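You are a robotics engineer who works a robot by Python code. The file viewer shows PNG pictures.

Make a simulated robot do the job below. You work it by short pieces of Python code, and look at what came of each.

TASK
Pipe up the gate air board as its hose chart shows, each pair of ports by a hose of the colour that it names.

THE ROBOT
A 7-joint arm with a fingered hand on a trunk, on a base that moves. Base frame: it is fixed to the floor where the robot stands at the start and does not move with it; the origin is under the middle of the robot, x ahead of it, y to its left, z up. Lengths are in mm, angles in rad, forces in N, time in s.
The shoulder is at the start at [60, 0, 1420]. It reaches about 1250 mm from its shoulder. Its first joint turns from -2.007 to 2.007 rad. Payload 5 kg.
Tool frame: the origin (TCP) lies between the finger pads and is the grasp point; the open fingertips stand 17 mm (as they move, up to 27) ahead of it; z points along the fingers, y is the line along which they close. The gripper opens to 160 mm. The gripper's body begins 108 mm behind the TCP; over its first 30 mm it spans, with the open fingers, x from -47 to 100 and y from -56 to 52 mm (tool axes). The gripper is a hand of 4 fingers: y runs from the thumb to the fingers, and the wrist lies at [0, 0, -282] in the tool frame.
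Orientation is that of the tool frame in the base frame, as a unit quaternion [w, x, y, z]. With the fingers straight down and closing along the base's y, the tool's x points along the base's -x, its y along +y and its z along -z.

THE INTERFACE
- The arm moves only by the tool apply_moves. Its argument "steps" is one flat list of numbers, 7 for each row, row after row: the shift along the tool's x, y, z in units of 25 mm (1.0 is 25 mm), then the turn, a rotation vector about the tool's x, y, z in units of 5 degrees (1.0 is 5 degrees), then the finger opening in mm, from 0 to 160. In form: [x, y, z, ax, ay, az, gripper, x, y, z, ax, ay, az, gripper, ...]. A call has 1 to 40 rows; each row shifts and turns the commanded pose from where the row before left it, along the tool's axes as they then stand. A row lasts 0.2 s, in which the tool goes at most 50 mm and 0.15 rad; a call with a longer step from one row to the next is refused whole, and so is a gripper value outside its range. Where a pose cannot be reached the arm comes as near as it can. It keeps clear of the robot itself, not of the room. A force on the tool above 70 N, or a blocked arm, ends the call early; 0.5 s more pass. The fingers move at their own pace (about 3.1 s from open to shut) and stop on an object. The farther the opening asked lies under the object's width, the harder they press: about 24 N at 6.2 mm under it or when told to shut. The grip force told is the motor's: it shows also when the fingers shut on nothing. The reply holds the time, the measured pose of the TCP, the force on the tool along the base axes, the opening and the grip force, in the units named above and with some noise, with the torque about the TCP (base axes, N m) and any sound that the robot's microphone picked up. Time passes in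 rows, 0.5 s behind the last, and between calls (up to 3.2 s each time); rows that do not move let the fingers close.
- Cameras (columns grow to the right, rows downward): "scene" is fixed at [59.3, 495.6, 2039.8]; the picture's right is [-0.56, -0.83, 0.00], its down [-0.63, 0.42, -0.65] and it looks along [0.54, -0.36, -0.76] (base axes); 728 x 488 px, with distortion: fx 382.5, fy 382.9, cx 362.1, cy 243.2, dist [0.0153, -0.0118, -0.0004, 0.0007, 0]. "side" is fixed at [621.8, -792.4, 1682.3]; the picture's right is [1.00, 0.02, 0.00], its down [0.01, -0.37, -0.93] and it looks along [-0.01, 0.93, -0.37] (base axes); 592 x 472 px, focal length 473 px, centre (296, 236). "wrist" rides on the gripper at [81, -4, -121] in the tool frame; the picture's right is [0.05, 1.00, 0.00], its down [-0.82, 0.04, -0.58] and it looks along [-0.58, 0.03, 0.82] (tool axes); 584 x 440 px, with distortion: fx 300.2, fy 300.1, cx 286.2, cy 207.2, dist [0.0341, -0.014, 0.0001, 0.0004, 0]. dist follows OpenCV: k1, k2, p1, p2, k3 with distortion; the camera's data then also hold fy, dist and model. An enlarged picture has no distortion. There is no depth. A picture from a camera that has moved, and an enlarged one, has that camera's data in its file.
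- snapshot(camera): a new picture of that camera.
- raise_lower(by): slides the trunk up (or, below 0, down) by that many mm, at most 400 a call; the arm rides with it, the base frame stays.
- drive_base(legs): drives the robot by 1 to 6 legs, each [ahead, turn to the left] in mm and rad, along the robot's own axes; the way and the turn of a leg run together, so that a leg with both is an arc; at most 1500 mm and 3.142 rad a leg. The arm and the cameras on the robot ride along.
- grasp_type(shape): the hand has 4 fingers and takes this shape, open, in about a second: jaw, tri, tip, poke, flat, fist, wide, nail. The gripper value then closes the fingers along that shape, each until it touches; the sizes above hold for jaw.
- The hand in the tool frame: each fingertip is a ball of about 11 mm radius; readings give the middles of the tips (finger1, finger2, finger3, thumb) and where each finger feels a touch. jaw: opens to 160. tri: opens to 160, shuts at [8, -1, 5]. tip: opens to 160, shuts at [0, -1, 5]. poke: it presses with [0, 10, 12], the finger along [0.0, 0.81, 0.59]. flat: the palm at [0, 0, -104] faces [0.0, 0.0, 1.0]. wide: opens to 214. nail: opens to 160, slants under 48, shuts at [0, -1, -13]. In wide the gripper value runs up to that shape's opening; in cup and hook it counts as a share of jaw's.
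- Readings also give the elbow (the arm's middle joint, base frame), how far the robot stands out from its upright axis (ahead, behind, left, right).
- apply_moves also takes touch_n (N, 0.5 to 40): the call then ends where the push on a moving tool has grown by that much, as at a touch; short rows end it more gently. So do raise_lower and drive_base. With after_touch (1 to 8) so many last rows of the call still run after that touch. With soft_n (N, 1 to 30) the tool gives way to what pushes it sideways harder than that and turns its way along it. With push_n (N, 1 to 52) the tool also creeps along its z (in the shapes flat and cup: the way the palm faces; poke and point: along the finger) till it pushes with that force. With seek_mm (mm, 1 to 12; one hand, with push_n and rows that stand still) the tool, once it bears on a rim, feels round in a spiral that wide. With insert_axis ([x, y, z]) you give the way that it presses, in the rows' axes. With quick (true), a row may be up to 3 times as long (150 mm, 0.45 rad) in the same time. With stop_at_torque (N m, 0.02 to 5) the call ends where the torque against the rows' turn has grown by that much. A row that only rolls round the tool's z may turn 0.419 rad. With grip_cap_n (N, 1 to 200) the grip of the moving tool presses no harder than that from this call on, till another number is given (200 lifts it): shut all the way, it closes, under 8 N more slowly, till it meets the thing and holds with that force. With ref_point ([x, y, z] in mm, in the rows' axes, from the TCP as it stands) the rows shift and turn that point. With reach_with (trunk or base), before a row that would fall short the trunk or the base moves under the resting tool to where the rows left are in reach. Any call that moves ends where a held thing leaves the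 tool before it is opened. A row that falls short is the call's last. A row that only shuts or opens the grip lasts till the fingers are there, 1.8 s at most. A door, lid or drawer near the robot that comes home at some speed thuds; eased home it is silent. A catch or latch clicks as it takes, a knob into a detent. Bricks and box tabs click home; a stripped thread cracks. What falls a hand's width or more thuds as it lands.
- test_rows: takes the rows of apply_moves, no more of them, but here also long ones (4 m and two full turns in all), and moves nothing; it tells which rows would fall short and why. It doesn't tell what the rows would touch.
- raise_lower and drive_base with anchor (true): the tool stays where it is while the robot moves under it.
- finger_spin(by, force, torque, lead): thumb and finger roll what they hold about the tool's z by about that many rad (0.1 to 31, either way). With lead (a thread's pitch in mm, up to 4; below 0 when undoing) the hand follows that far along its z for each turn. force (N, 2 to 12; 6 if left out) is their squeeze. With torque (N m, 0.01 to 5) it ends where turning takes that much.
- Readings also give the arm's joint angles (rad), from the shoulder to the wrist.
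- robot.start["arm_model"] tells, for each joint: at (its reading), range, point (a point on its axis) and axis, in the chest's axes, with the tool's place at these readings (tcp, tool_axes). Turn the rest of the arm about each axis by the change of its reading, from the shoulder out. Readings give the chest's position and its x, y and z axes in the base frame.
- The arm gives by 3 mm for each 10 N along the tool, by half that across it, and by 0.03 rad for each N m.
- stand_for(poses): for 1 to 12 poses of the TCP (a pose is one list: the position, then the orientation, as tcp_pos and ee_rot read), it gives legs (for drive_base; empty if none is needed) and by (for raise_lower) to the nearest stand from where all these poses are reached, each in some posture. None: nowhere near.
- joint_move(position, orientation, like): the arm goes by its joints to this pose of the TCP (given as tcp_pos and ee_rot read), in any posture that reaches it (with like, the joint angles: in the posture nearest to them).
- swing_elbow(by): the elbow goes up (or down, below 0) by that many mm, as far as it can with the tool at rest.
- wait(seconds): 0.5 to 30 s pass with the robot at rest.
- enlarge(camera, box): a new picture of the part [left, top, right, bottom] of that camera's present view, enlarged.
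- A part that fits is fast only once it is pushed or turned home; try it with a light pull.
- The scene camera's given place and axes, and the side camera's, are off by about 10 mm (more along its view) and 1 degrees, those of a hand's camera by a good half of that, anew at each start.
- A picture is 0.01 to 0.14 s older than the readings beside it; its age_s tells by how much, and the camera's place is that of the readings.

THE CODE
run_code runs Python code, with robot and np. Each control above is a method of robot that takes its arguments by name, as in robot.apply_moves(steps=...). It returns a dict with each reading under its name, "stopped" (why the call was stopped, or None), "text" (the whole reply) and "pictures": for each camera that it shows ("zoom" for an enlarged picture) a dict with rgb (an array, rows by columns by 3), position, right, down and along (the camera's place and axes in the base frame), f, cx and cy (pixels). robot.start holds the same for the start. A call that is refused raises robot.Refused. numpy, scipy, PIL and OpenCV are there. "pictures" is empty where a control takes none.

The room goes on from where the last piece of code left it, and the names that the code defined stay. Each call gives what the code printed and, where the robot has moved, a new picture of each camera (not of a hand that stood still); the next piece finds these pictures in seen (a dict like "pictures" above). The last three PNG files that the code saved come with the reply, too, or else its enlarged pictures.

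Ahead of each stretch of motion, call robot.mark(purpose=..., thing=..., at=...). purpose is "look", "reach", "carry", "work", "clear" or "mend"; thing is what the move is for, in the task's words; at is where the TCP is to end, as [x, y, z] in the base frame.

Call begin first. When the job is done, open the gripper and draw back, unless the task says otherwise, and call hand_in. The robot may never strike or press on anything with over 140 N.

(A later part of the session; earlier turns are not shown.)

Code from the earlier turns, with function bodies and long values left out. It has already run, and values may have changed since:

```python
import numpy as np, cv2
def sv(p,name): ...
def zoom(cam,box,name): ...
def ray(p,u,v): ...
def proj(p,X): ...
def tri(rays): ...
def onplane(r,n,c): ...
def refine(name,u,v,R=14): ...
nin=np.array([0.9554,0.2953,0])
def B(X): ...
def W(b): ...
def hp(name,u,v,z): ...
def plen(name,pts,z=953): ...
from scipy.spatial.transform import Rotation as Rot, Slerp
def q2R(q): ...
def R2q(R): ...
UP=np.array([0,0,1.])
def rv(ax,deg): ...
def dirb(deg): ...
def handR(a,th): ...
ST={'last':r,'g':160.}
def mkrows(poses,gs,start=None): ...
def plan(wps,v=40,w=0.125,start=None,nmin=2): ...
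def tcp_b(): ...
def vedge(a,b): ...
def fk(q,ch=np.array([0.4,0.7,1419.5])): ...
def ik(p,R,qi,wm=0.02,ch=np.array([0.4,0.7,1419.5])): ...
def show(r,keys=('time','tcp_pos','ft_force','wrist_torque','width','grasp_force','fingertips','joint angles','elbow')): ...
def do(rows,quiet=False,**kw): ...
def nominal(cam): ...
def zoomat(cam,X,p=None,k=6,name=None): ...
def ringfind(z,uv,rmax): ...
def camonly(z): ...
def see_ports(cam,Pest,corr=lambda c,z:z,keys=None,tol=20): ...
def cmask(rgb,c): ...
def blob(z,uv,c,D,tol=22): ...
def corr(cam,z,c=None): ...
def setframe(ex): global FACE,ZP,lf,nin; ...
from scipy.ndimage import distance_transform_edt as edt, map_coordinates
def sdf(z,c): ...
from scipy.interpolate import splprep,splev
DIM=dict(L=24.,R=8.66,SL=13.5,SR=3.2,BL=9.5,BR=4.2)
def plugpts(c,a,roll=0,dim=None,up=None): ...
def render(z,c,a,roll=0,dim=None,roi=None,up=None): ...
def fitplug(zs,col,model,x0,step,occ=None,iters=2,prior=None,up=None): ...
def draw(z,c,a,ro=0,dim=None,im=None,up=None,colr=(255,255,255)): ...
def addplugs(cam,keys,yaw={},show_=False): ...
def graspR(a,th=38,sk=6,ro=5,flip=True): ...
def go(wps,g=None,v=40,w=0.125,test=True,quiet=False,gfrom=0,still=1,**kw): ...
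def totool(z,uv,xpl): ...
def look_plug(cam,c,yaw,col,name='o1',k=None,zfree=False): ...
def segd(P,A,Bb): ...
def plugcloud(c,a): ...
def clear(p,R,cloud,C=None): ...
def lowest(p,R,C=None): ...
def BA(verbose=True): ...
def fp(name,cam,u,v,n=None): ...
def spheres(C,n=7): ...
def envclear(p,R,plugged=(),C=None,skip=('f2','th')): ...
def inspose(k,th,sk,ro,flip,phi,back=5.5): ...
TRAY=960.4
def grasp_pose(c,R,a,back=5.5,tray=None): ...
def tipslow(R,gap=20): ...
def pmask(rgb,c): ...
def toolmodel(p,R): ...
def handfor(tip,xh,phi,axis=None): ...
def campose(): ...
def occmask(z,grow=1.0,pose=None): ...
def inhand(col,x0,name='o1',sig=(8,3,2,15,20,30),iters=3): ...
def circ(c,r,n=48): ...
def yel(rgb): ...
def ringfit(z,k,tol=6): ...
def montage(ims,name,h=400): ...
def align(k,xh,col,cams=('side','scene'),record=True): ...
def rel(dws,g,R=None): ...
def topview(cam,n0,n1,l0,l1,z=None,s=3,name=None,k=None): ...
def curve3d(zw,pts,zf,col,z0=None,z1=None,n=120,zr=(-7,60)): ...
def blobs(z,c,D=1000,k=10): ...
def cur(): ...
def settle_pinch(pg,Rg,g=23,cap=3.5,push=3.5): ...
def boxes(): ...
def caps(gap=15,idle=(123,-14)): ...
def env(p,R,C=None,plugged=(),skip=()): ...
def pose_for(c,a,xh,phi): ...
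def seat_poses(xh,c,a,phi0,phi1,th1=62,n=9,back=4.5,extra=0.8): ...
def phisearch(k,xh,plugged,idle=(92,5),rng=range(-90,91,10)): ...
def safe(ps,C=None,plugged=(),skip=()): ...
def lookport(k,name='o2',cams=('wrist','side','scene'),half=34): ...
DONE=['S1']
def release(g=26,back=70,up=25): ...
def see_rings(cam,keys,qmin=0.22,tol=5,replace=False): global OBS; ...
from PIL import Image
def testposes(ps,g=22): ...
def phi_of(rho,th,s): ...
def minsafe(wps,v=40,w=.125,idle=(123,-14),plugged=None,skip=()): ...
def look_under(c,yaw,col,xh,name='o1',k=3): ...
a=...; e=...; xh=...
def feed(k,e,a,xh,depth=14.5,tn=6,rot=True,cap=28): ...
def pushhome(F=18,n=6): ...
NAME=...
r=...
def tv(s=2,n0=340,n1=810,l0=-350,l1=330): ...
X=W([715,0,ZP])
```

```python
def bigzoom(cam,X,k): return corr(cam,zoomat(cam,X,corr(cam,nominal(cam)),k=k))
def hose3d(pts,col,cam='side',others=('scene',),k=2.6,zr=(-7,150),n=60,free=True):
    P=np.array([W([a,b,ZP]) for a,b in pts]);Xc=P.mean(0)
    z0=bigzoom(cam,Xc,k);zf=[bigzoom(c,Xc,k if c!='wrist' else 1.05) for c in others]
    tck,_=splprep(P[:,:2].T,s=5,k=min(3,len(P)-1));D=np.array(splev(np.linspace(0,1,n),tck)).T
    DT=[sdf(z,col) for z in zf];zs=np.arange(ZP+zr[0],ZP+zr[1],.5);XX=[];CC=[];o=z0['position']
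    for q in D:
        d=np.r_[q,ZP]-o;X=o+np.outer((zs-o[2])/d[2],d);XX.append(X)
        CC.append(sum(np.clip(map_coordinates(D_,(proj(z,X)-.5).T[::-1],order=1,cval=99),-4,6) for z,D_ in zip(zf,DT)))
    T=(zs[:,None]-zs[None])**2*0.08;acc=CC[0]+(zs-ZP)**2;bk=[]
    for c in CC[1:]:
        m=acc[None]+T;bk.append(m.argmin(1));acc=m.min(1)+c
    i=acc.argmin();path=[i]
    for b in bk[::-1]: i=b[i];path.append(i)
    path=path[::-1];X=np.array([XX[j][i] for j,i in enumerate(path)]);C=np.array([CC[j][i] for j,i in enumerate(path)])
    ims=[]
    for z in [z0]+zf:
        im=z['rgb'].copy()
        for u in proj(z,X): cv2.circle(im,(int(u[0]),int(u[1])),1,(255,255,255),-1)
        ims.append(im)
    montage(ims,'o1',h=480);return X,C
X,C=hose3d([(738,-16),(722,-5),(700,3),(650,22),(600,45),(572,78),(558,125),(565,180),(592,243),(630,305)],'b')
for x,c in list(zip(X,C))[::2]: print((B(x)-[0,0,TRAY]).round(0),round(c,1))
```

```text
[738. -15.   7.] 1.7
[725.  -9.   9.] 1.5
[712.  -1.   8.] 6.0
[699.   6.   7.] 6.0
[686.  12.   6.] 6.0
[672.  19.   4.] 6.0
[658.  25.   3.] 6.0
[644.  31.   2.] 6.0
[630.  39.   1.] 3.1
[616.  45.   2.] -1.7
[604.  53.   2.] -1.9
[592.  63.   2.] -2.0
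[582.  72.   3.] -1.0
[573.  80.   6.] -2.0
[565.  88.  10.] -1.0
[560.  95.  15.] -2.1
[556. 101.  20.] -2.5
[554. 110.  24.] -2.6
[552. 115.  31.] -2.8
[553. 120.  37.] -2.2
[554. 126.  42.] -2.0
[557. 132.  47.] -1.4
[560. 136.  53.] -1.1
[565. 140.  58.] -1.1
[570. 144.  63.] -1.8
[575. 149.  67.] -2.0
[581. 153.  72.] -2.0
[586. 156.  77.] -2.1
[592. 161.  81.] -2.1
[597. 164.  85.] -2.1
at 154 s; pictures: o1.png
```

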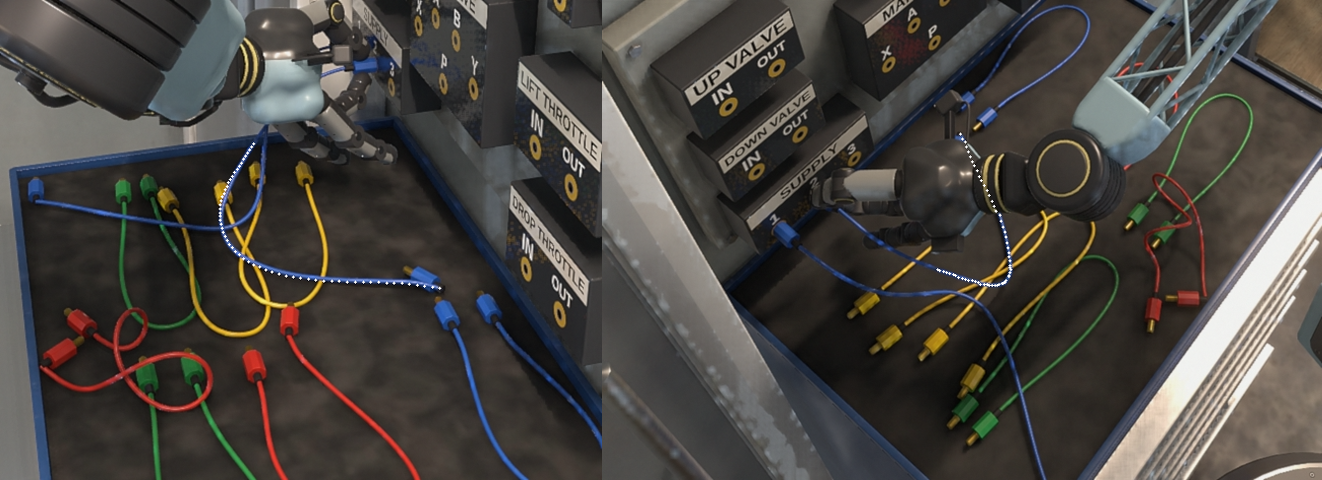

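```python
X3=X.copy()
X1,C1=hose3d([(378,247),(440,203),(500,168),(550,143),(585,149),(610,190),(628,260),(645,325)],'b')
for x,c in list(zip(X1,C1))[::3]: print((B(x)-[0,0,TRAY]).round(0),round(c,1))
H=W([561,137,TRAY+54]);Rc=graspR(dirb(25),38,0,-10);pc=H-Rc@np.array([0,0,-13.])
print(B(pc).round(1),clear(pc,Rc,X1,caps(gap=30)),clear(pc,Rc,X3,caps(gap=30)),lowest(pc,Rc,caps(gap=30)))
print('approach',clear(pc-Rc[:,2]*35,Rc,X1,caps(gap=30)),clear(pc-Rc[:,2]*35,Rc,X3,caps(gap=30)))
```

```text
[378. 246.   8.] 2.7
[396. 236.   6.] -1.7
[413. 225.   5.] -2.0
[431. 213.   5.] -1.7
[449. 200.   7.] -2.0
[467. 187.   8.] -1.9
[485. 175.   9.] -1.0
[504. 163.   9.] -1.9
[524. 154.   7.] -1.0
[545. 146.   7.] -1.0
[565. 144.   7.] -2.2
[583. 148.   9.] -0.8
[596. 153.  15.] -1.5
[604. 164.  21.] -2.0
[609. 174.  28.] -2.0
[611. 181.  36.] -2.0
[612. 187.  45.] -2.0
[612. 193.  53.] -1.7
[613. 198.  61.] -1.5
[616. 206.  68.] -0.2
[ 567.5  142.  1004.3] {'f2': 25.8, 'th': 33.6, 'f1': 113.1, 'f3': 101.6, 'cam': 144.1, 'palm': 113.0} {'f2': 17.8, 'th': 18.2, 'f1': 37.5, 'f3': 29.3, 'cam': 104.2, 'palm': 85.7} {'f2': 25.0, 'th': 33.7, 'f1': 39.6, 'f3': 3.2, 'cam': 164.0, 'palm': 100.4}
approach {'f2': 54.9, 'th': 54.2, 'f1': 137.2, 'f3': 128.1, 'cam': 178.0, 'palm': 146.1} {'f2': 17.7, 'th': 19.7, 'f1': 68.2, 'f3': 60.3, 'cam': 138.2, 'palm': 120.7}
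at 154 s; pictures: o1.png
```

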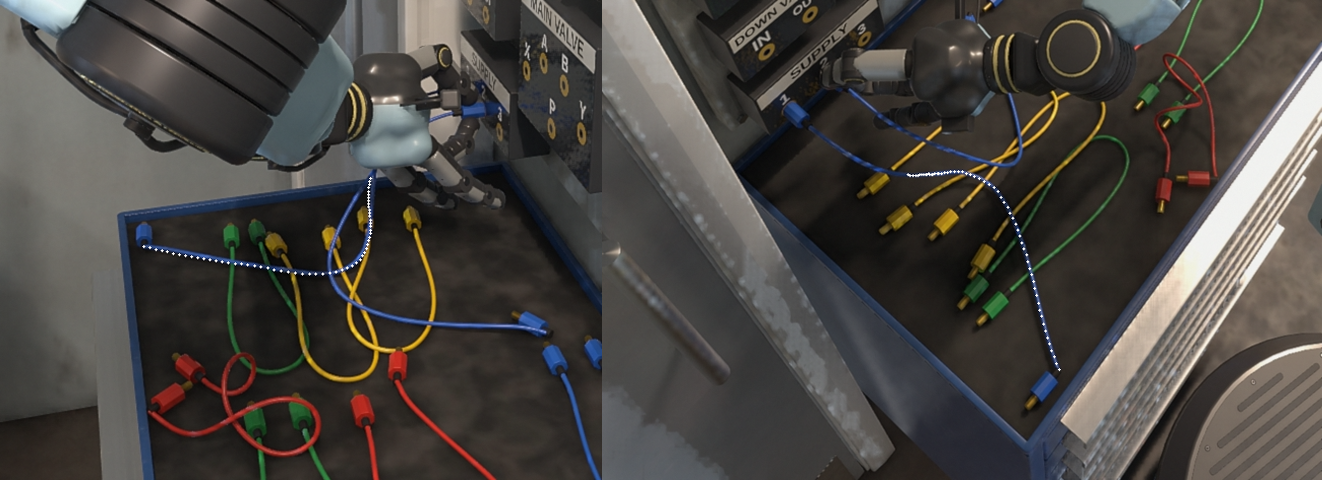

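```python
def leave(wps,g=26,v=40,w=.125,back=40,up=14,dry=False,chk=None,g2=None):
    p,R=cur();F=-np.array(ST['last']['ft_force'])@nin
    w0=[(p-R[:,2]*back*.45+R[:,0]*up*.3-nin*3,R),(p-R[:,2]*back+R[:,0]*up-nin*6,R)]
    ps=[(p,R)]+plan(w0+wps,v,w,start=(p,R));ps=ps+[ps[-1]]
    gs=[g if (g2 is None or i<6) else g2 for i in range(len(ps))]
    rows=rel([[-max(0,F)*.3,0,0]],0,R)+mkrows(ps,gs,start=(p,R))
    sf=safe(ps[3:],caps(gap=g),DONE[:-1]);i=int(np.argmin([x[0] for x in sf]));print('rows',len(rows)//7,'min clear',i,sf[i],[x[0] for x in sf])
    if chk is not None: print('hose',[min(clear(a_,b_,chk,caps(gap=g)).values()) for a_,b_ in ps])
    t=robot.test_rows(steps=rows)['text']
    if not t.startswith('every row'): print('NOT MOVED',t);return None
    if dry: return None
    robot.mark(purpose='clear',thing='hose plug in '+NAME[DONE[-1]],at=[float(x) for x in ps[-1][0]])
    r=do(rows,grip_cap_n=6);print('err',(B(r['tcp_pos'])-B(wps[-1][0])).round(1));return r
p0,R0=cur();Rm=Slerp([0,1],Rot.from_matrix([R0,Rc]))([.6]).as_matrix()
wps=[(W([600,160,1085]),Rm[0]),(pc-Rc[:,2]*30,Rc)]
r=leave(wps,g=32,chk=np.vstack([X3,X1]))
z=corr('wrist',nominal('wrist'));im=z['rgb'].copy()
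for u in proj(z,X3): cv2.circle(im,(int(u[0]),int(u[1])),1,(255,255,255),-1)
cv2.circle(im,tuple(int(x) for x in proj(z,H)),5,(0,255,255),1);montage([im],'o1',h=800)
```

```text
rows 15 min clear 9 (26.3, 'f3/tray') [40.7, 41.6, 41.1, 40.3, 39.9, 39.6, 36.6, 31.4, 27.7, 26.3, 26.3]
hose [27.2, 25.7, 36.0, 47.8, 54.6, 48.1, 37.1, 25.2, 21.4, 19.8, 17.1, 16.3, 15.6, 15.6]
stopped: None | B [ 556.5  131.  1027.3]
{'time': 158.5, 'tcp_pos': [492.3, 290.7, 1027.3], 'ft_force': [-0.6, 0.2, 0.1], 'wrist_torque': [0.01, -0.03, 0.01], 'width': 32.8, 'grasp_force': 0.1, 'fingertips': [[30.0, 125.3, -15.0], [-0.6, 27.2, 6.3], [-31.0, 124.4, -15.3], [0.0, -29.1, 4.0]], 'joint angles': [0.091, 1.44, 0.408, 2.203, -0.237, -0.869, 0.974], 'elbow': [559.1, -29.1, 1638.9]}
["joints allow a turn about the tool's z of: [1.745, -4.014]"]
err [ 4.   0.6 -0.3]
at 159 s; pictures: scene, wrist, side, o1.png
```

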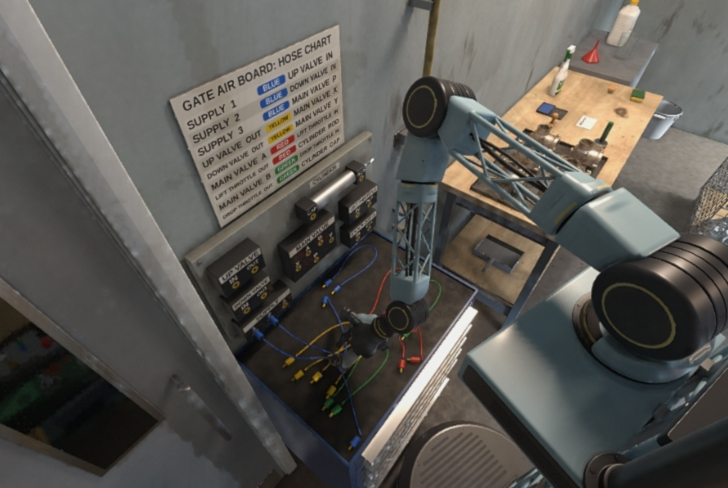

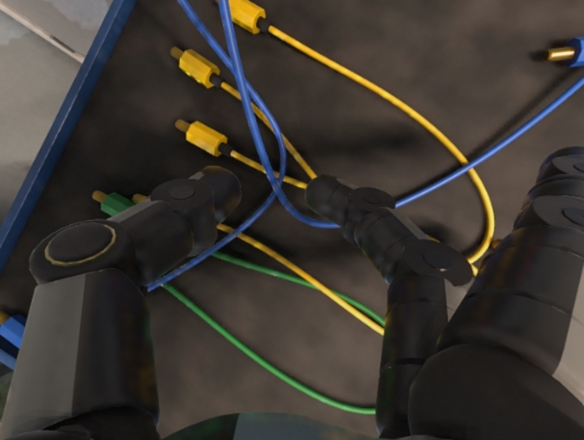

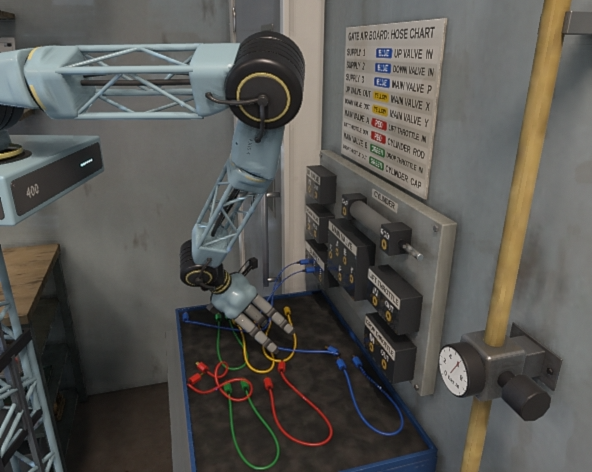

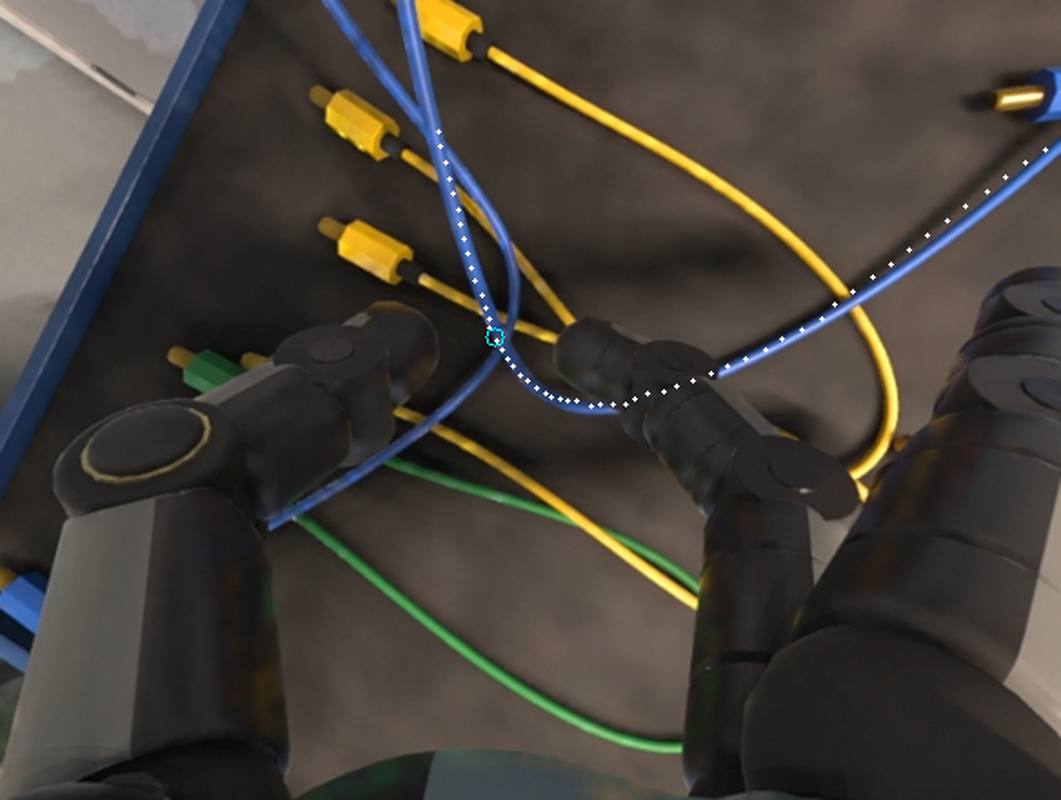

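```python
Rc=graspR(dirb(25),38,0,5);pc=H-Rc@np.array([0,0,-13.]);print(lowest(pc,Rc,caps(gap=30)),clear(pc,Rc,X3,caps(gap=30)))
robot.mark(purpose='work',thing='blue hose: draw its free plug out from under the main valve',at=[float(x) for x in pc+W([-72,-8,4])])
ps=plan([(pc,Rc)],v=15,w=.09);n1=len(ps)
ps2=plan([(pc+W([-72,-8,4]),Rc)],v=14,start=(pc,Rc))
rows=mkrows(ps+[ps[-1]]+ps2+[ps2[-1]],[32]*n1+[0]*(len(ps2)+2));print(robot.test_rows(steps=rows)['text'][:30])
r=do(rows,grip_cap_n=3)
tv()
```

```text
{'f2': 31.4, 'th': 26.4, 'f1': 73.3, 'f3': 36.5, 'cam': 165.4, 'palm': 102.0} {'f2': 19.4, 'th': 18.5, 'f1': 71.1, 'f3': 50.5, 'cam': 101.0, 'palm': 85.3}
every row is in reach
fingerti
stopped: None | B [ 498.7  132.5 1007.9]
{'time': 163.0, 'tcp_pos': [436.7, 274.9, 1007.9], 'ft_force': [1.4, 0.5, 0.3], 'wrist_torque': [-0.01, 0.02, 0.03], 'width': 0.0, 'grasp_force': 3.2, 'fingertips': [[30.6, 110.8, -3.6], [0.3, 10.9, 6.6], [-29.9, 111.6, -3.9], [0.1, -9.1, 3.6]], 'joint angles': [-0.12, 1.497, 0.346, 2.299, -0.009, -1.232, 0.848], 'elbow': [556.1, 74.6, 1599.0]}
["joints allow a turn about the tool's z of: [1.571, -3.491]"]
at 163 s; pictures: scene, wrist, side, o1.png, o2.png
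```

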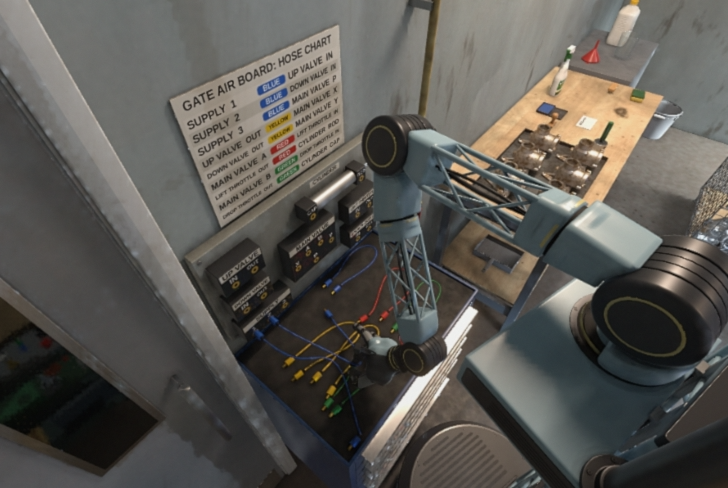

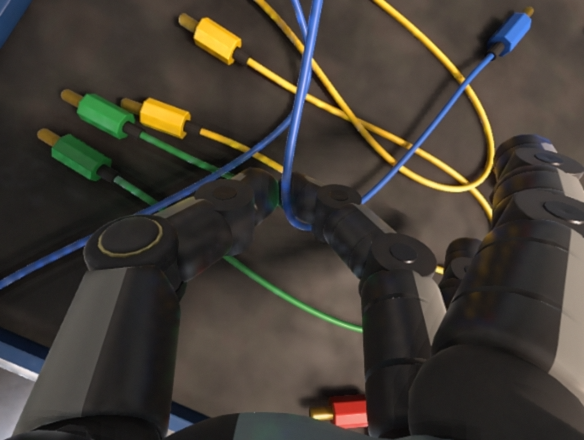

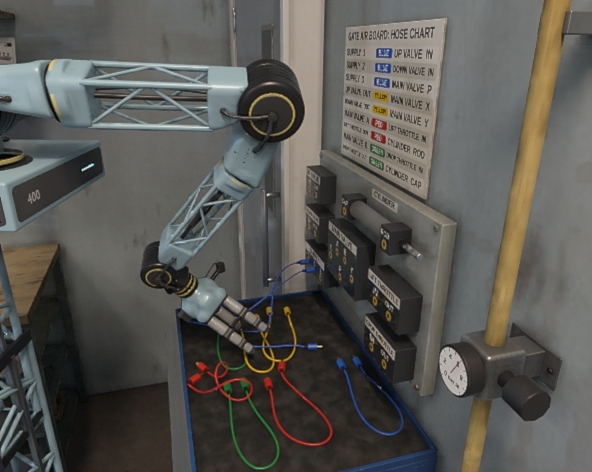

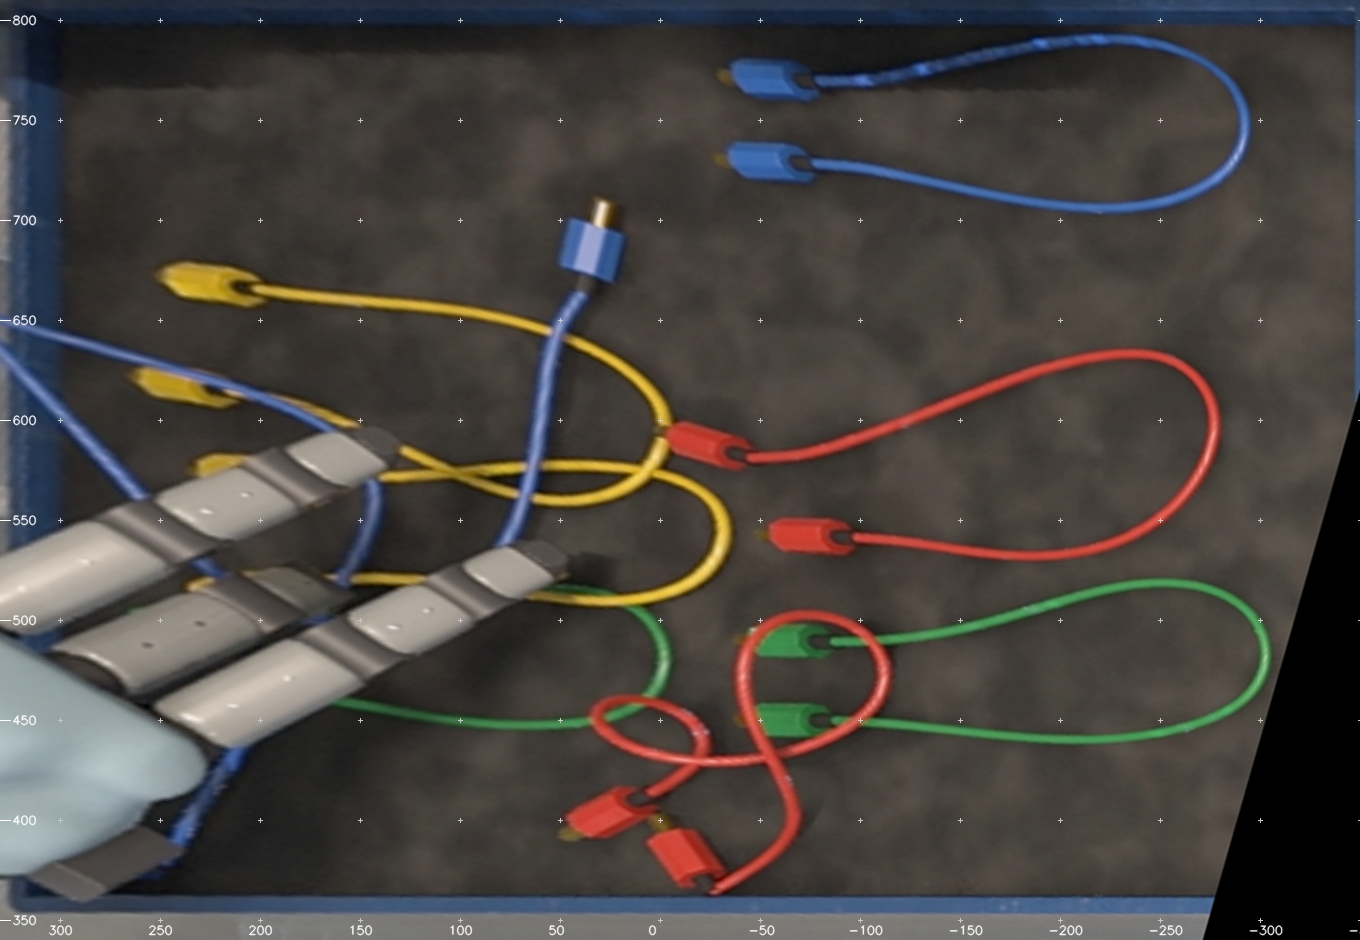

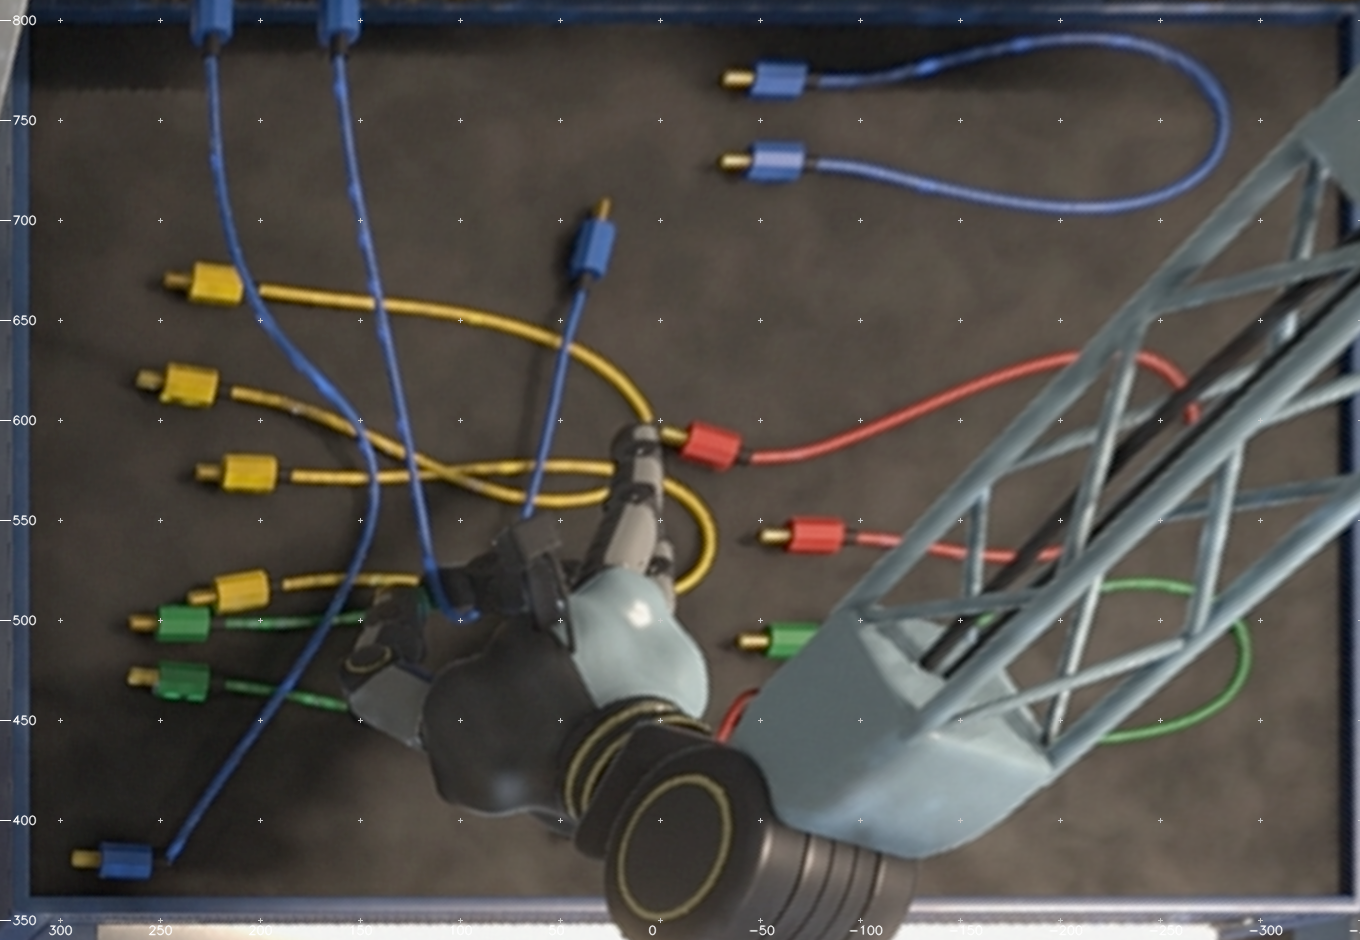

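```python
c,y=look_plug('scene',W([686,33,ZP]),-15,'b',name=None)
a=dirb(y);TH=22;Rg=graspR(a,TH,0,-2.2);pg=grasp_pose(c,Rg,a,back=4)
p0,R0=cur();Rm=Slerp([0,1],Rot.from_matrix([R0,Rg]))([.15,.7]).as_matrix()
wps=[(p0+R0[:,1]*7+W([4,0,0])-R0[:,2]*6,R0),(p0+R0[:,1]*12-R0[:,2]*42+W([6,0,0]),Rm[0]),(W([590,52,1045]),Rm[1]),(pg+UP*24,Rg)]
print(minsafe(wps,v=30))
ps=[(p0,R0)]*2+plan(wps,v=30,start=(p0,R0));ps+=[ps[-1]]
rows=mkrows(ps,[42]*8+[24]*(len(ps)-8),start=(p0,R0));t=robot.test_rows(steps=rows)['text'];print(t[:30],len(ps))
robot.mark(purpose='reach',thing='blue hose (plug for DOWN VALVE IN)',at=[float(x) for x in pg])
if t.startswith('every'):
    r=do(rows);c2,y2=look_plug('wrist',c,y,'b')
```

```text
scene plug [684.5  34.6 -16.4] moved [-1.5  1.6] fit 69
(12, 11, (13.8, 'cam/main'))
every row is in reach
fingerti 15
stopped: None | B [ 682.4   36.9 1003.8]
{'time': 167.1, 'tcp_pos': [640.5, 238.3, 1003.8], 'ft_force': [0.2, -0.8, -0.4], 'wrist_torque': [0.04, -0.02, 0.03], 'width': 24.8, 'grasp_force': 0.0, 'fingertips': [[30.0, 123.1, -13.3], [0.2, 23.4, 5.9], [-29.7, 123.5, -12.7], [0.0, -25.1, 4.1]], 'joint angles': [-0.021, 1.33, 0.454, 1.915, 0.738, -0.639, 0.892], 'elbow': [554.8, 28.7, 1682.9]}
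["joints allow a turn about the tool's z of: [2.443, -5.585]"]
wrist plug [638.1  49.8  58.9] moved [-46.3  15.2] fit 66
at 167 s; pictures: scene, wrist, side, o1.png
```

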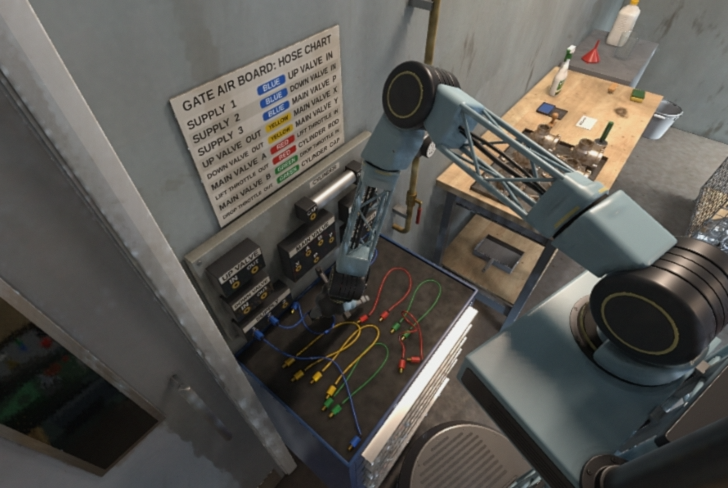

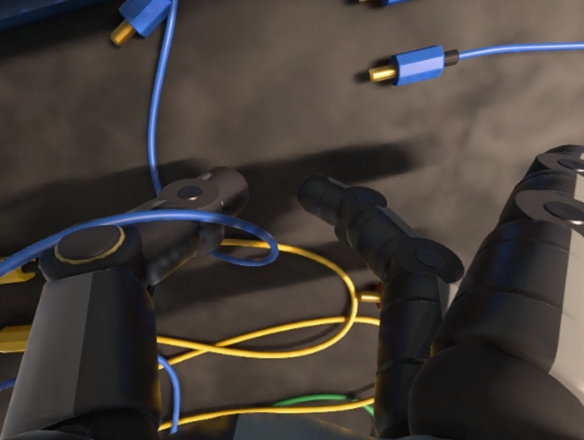

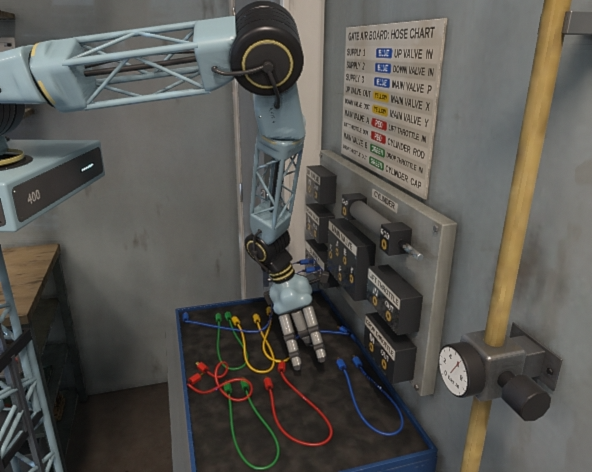

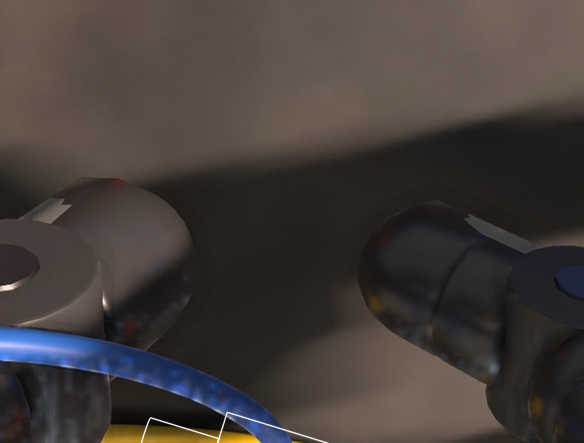

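```python
z=bigzoom('scene',W([700,100,1010]),5);z2=bigzoom('side',W([700,100,1010]),5);montage([z['rgb'],z2['rgb']],'o1',h=600)
zw=corr('wrist',nominal('wrist'));montage([(255*(zw['rgb']/255.)**.7).astype(np.uint8)],'o2',h=880)
print(B(onplane(ray(zw,147,10),[0,0,1],ZP)))
```

```text
[790.65021485  81.65194411 968.27233203]
at 167 s; pictures: o1.png, o2.png
```

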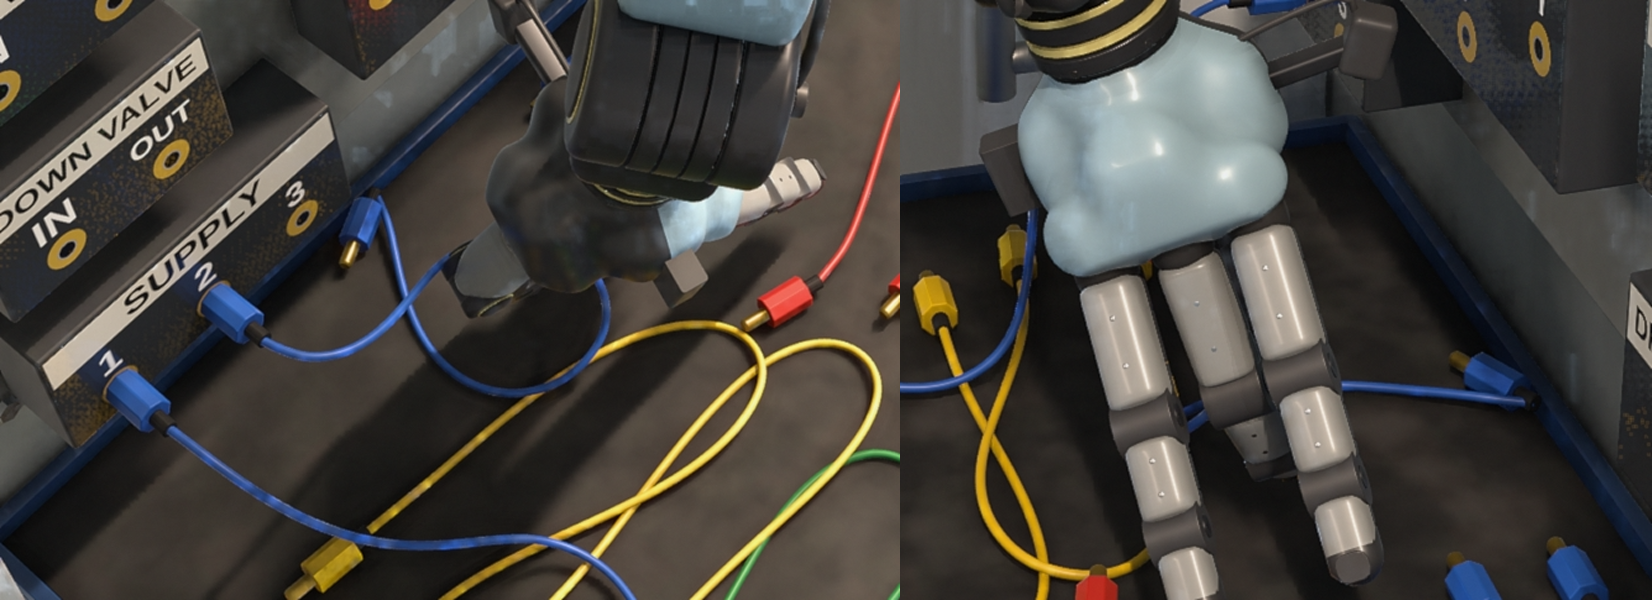

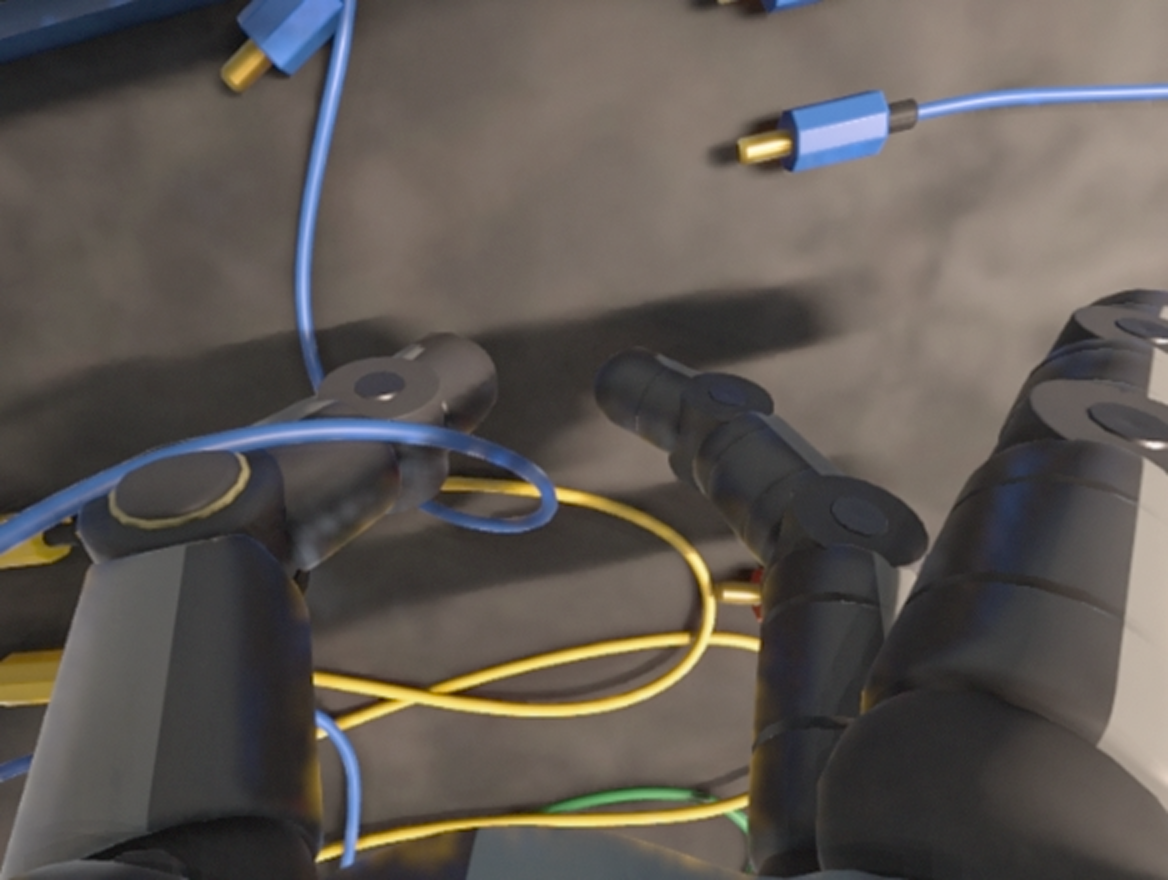

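```python
Rc=graspR(dirb(5),38,0,4);pc=W([500,118,1002])
p0,R0=cur();ps=[(p0,R0)]+plan([(W([600,62,1008]),Slerp([0,1],Rot.from_matrix([R0,Rc]))(.5).as_matrix()),(pc,Rc)],v=24,start=(p0,R0));ps+=[ps[-1]]
print(lowest(pc,Rc))
rows=mkrows(ps,[0]*len(ps),start=(p0,R0));t=robot.test_rows(steps=rows)['text'];print(t[:30],len(ps))
robot.mark(purpose='mend',thing='blue hose: draw its free plug out again',at=[float(x) for x in pc])
if t.startswith('every'): r=do(rows,grip_cap_n=3)
z=bigzoom('scene',W([620,110,1010]),3.5);z2=bigzoom('side',W([620,110,1010]),3.5);montage([z['rgb'],z2['rgb']],'o1',h=600)
zw=corr('wrist',nominal('wrist'));montage([(255*(zw['rgb']/255.)**.7).astype(np.uint8)],'o2',h=660)
```

```text
{'f2': 28.2, 'th': 25.2, 'f1': 68.9, 'f3': 32.0, 'cam': 163.4, 'palm': 100.1}
every row is in reach
fingerti 12
stopped: None | B [ 498.4  118.5 1001.2]
{'time': 170.5, 'tcp_pos': [440.6, 261.4, 1001.2], 'ft_force': [2.3, 2.2, 1.6], 'wrist_torque': [0.0, 0.04, 0.0], 'width': 0.0, 'grasp_force': 2.8, 'fingertips': [[29.7, 111.8, -4.2], [0.2, 10.5, 7.5], [-30.5, 111.5, -3.8], [0.2, -7.6, 4.5]], 'joint angles': [-0.161, 1.548, 0.428, 2.271, 0.264, -1.372, 1.038], 'elbow': [550.8, 97.1, 1575.1]}
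["joints allow a turn about the tool's z of: [1.396, -4.014]"]
at 171 s; pictures: scene, wrist, side, o1.png, o2.png
```

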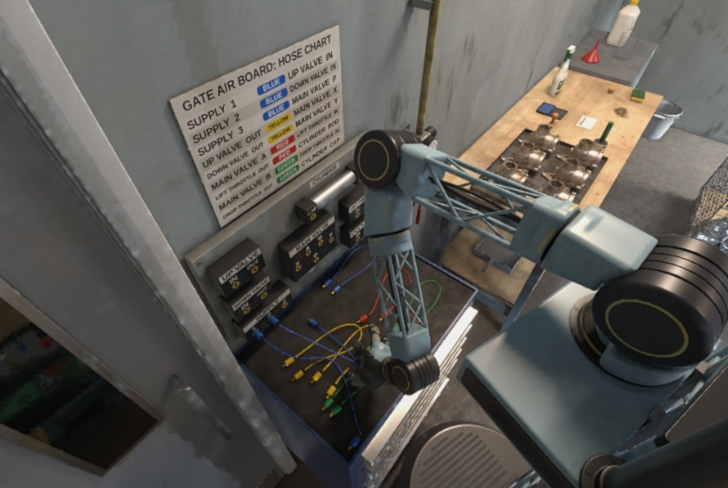

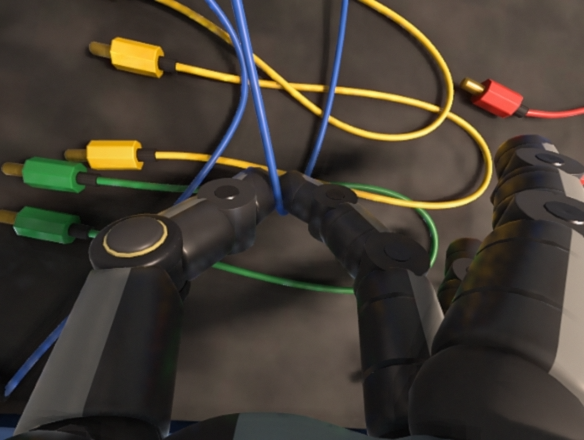

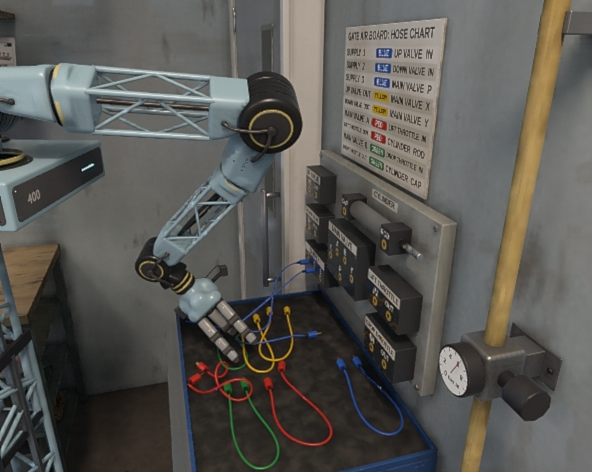

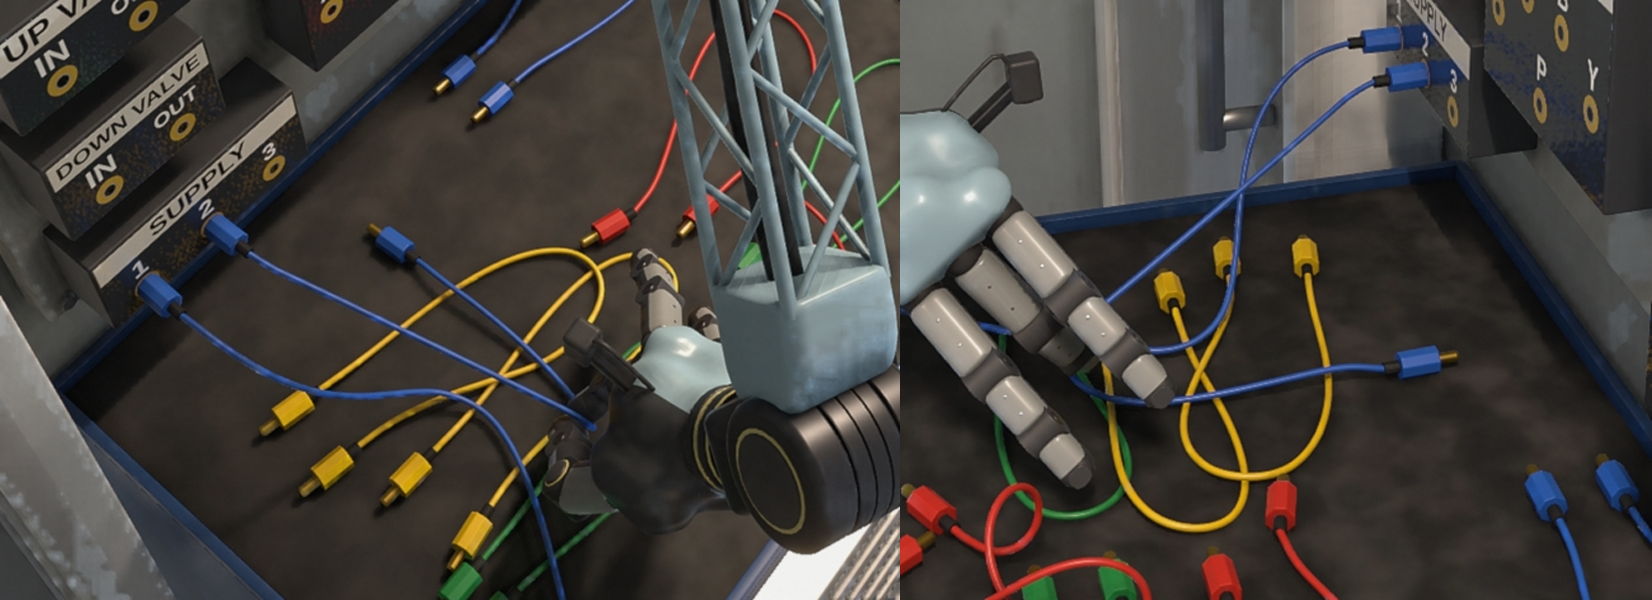

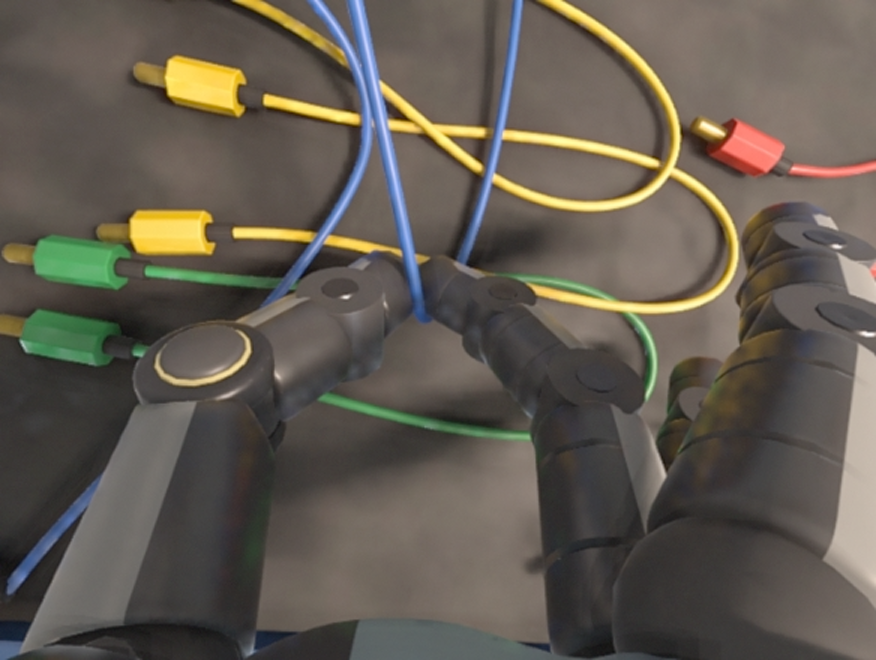

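```python
p0,R0=cur();pe=p0-R0[:,2]*62+R0[:,0]*8
ps=[(p0+nin*3,R0),(p0+nin*5,R0),(p0+nin*5,R0),(p0+nin*4,R0)]+plan([(pe,R0)],v=16,start=(p0+nin*4,R0))
robot.mark(purpose='clear',thing='blue hose',at=[float(x) for x in pe])
rows=mkrows(ps,[66]*len(ps),start=(p0,R0));t=robot.test_rows(steps=rows)['text'];print(t[:30],len(ps))
if t.startswith('every'): r=do(rows)
z=bigzoom('scene',W([620,110,1010]),3.5);z2=bigzoom('side',W([620,110,1010]),3.5);montage([z['rgb'],z2['rgb']],'o1',h=600)
```

```text
every row is in reach
fingerti 10
stopped: None | B [ 467.5  120.7 1055.2]
{'time': 173.0, 'tcp_pos': [410.4, 254.3, 1055.2], 'ft_force': [0.2, -0.5, 0.2], 'wrist_torque': [0.01, 0.02, -0.02], 'width': 65.8, 'grasp_force': 0.0, 'fingertips': [[29.7, 124.5, -14.5], [0.4, 44.4, 6.5], [-30.1, 123.9, -15.4], [0.2, -44.9, 3.8]], 'joint angles': [-0.166, 1.497, 0.459, 2.4, 0.302, -1.454, 1.058], 'elbow': [549.2, 101.7, 1605.2]}
["joints allow a turn about the tool's z of: [1.571, -4.189]"]
at 173 s; pictures: scene, wrist, side, o1.png
```

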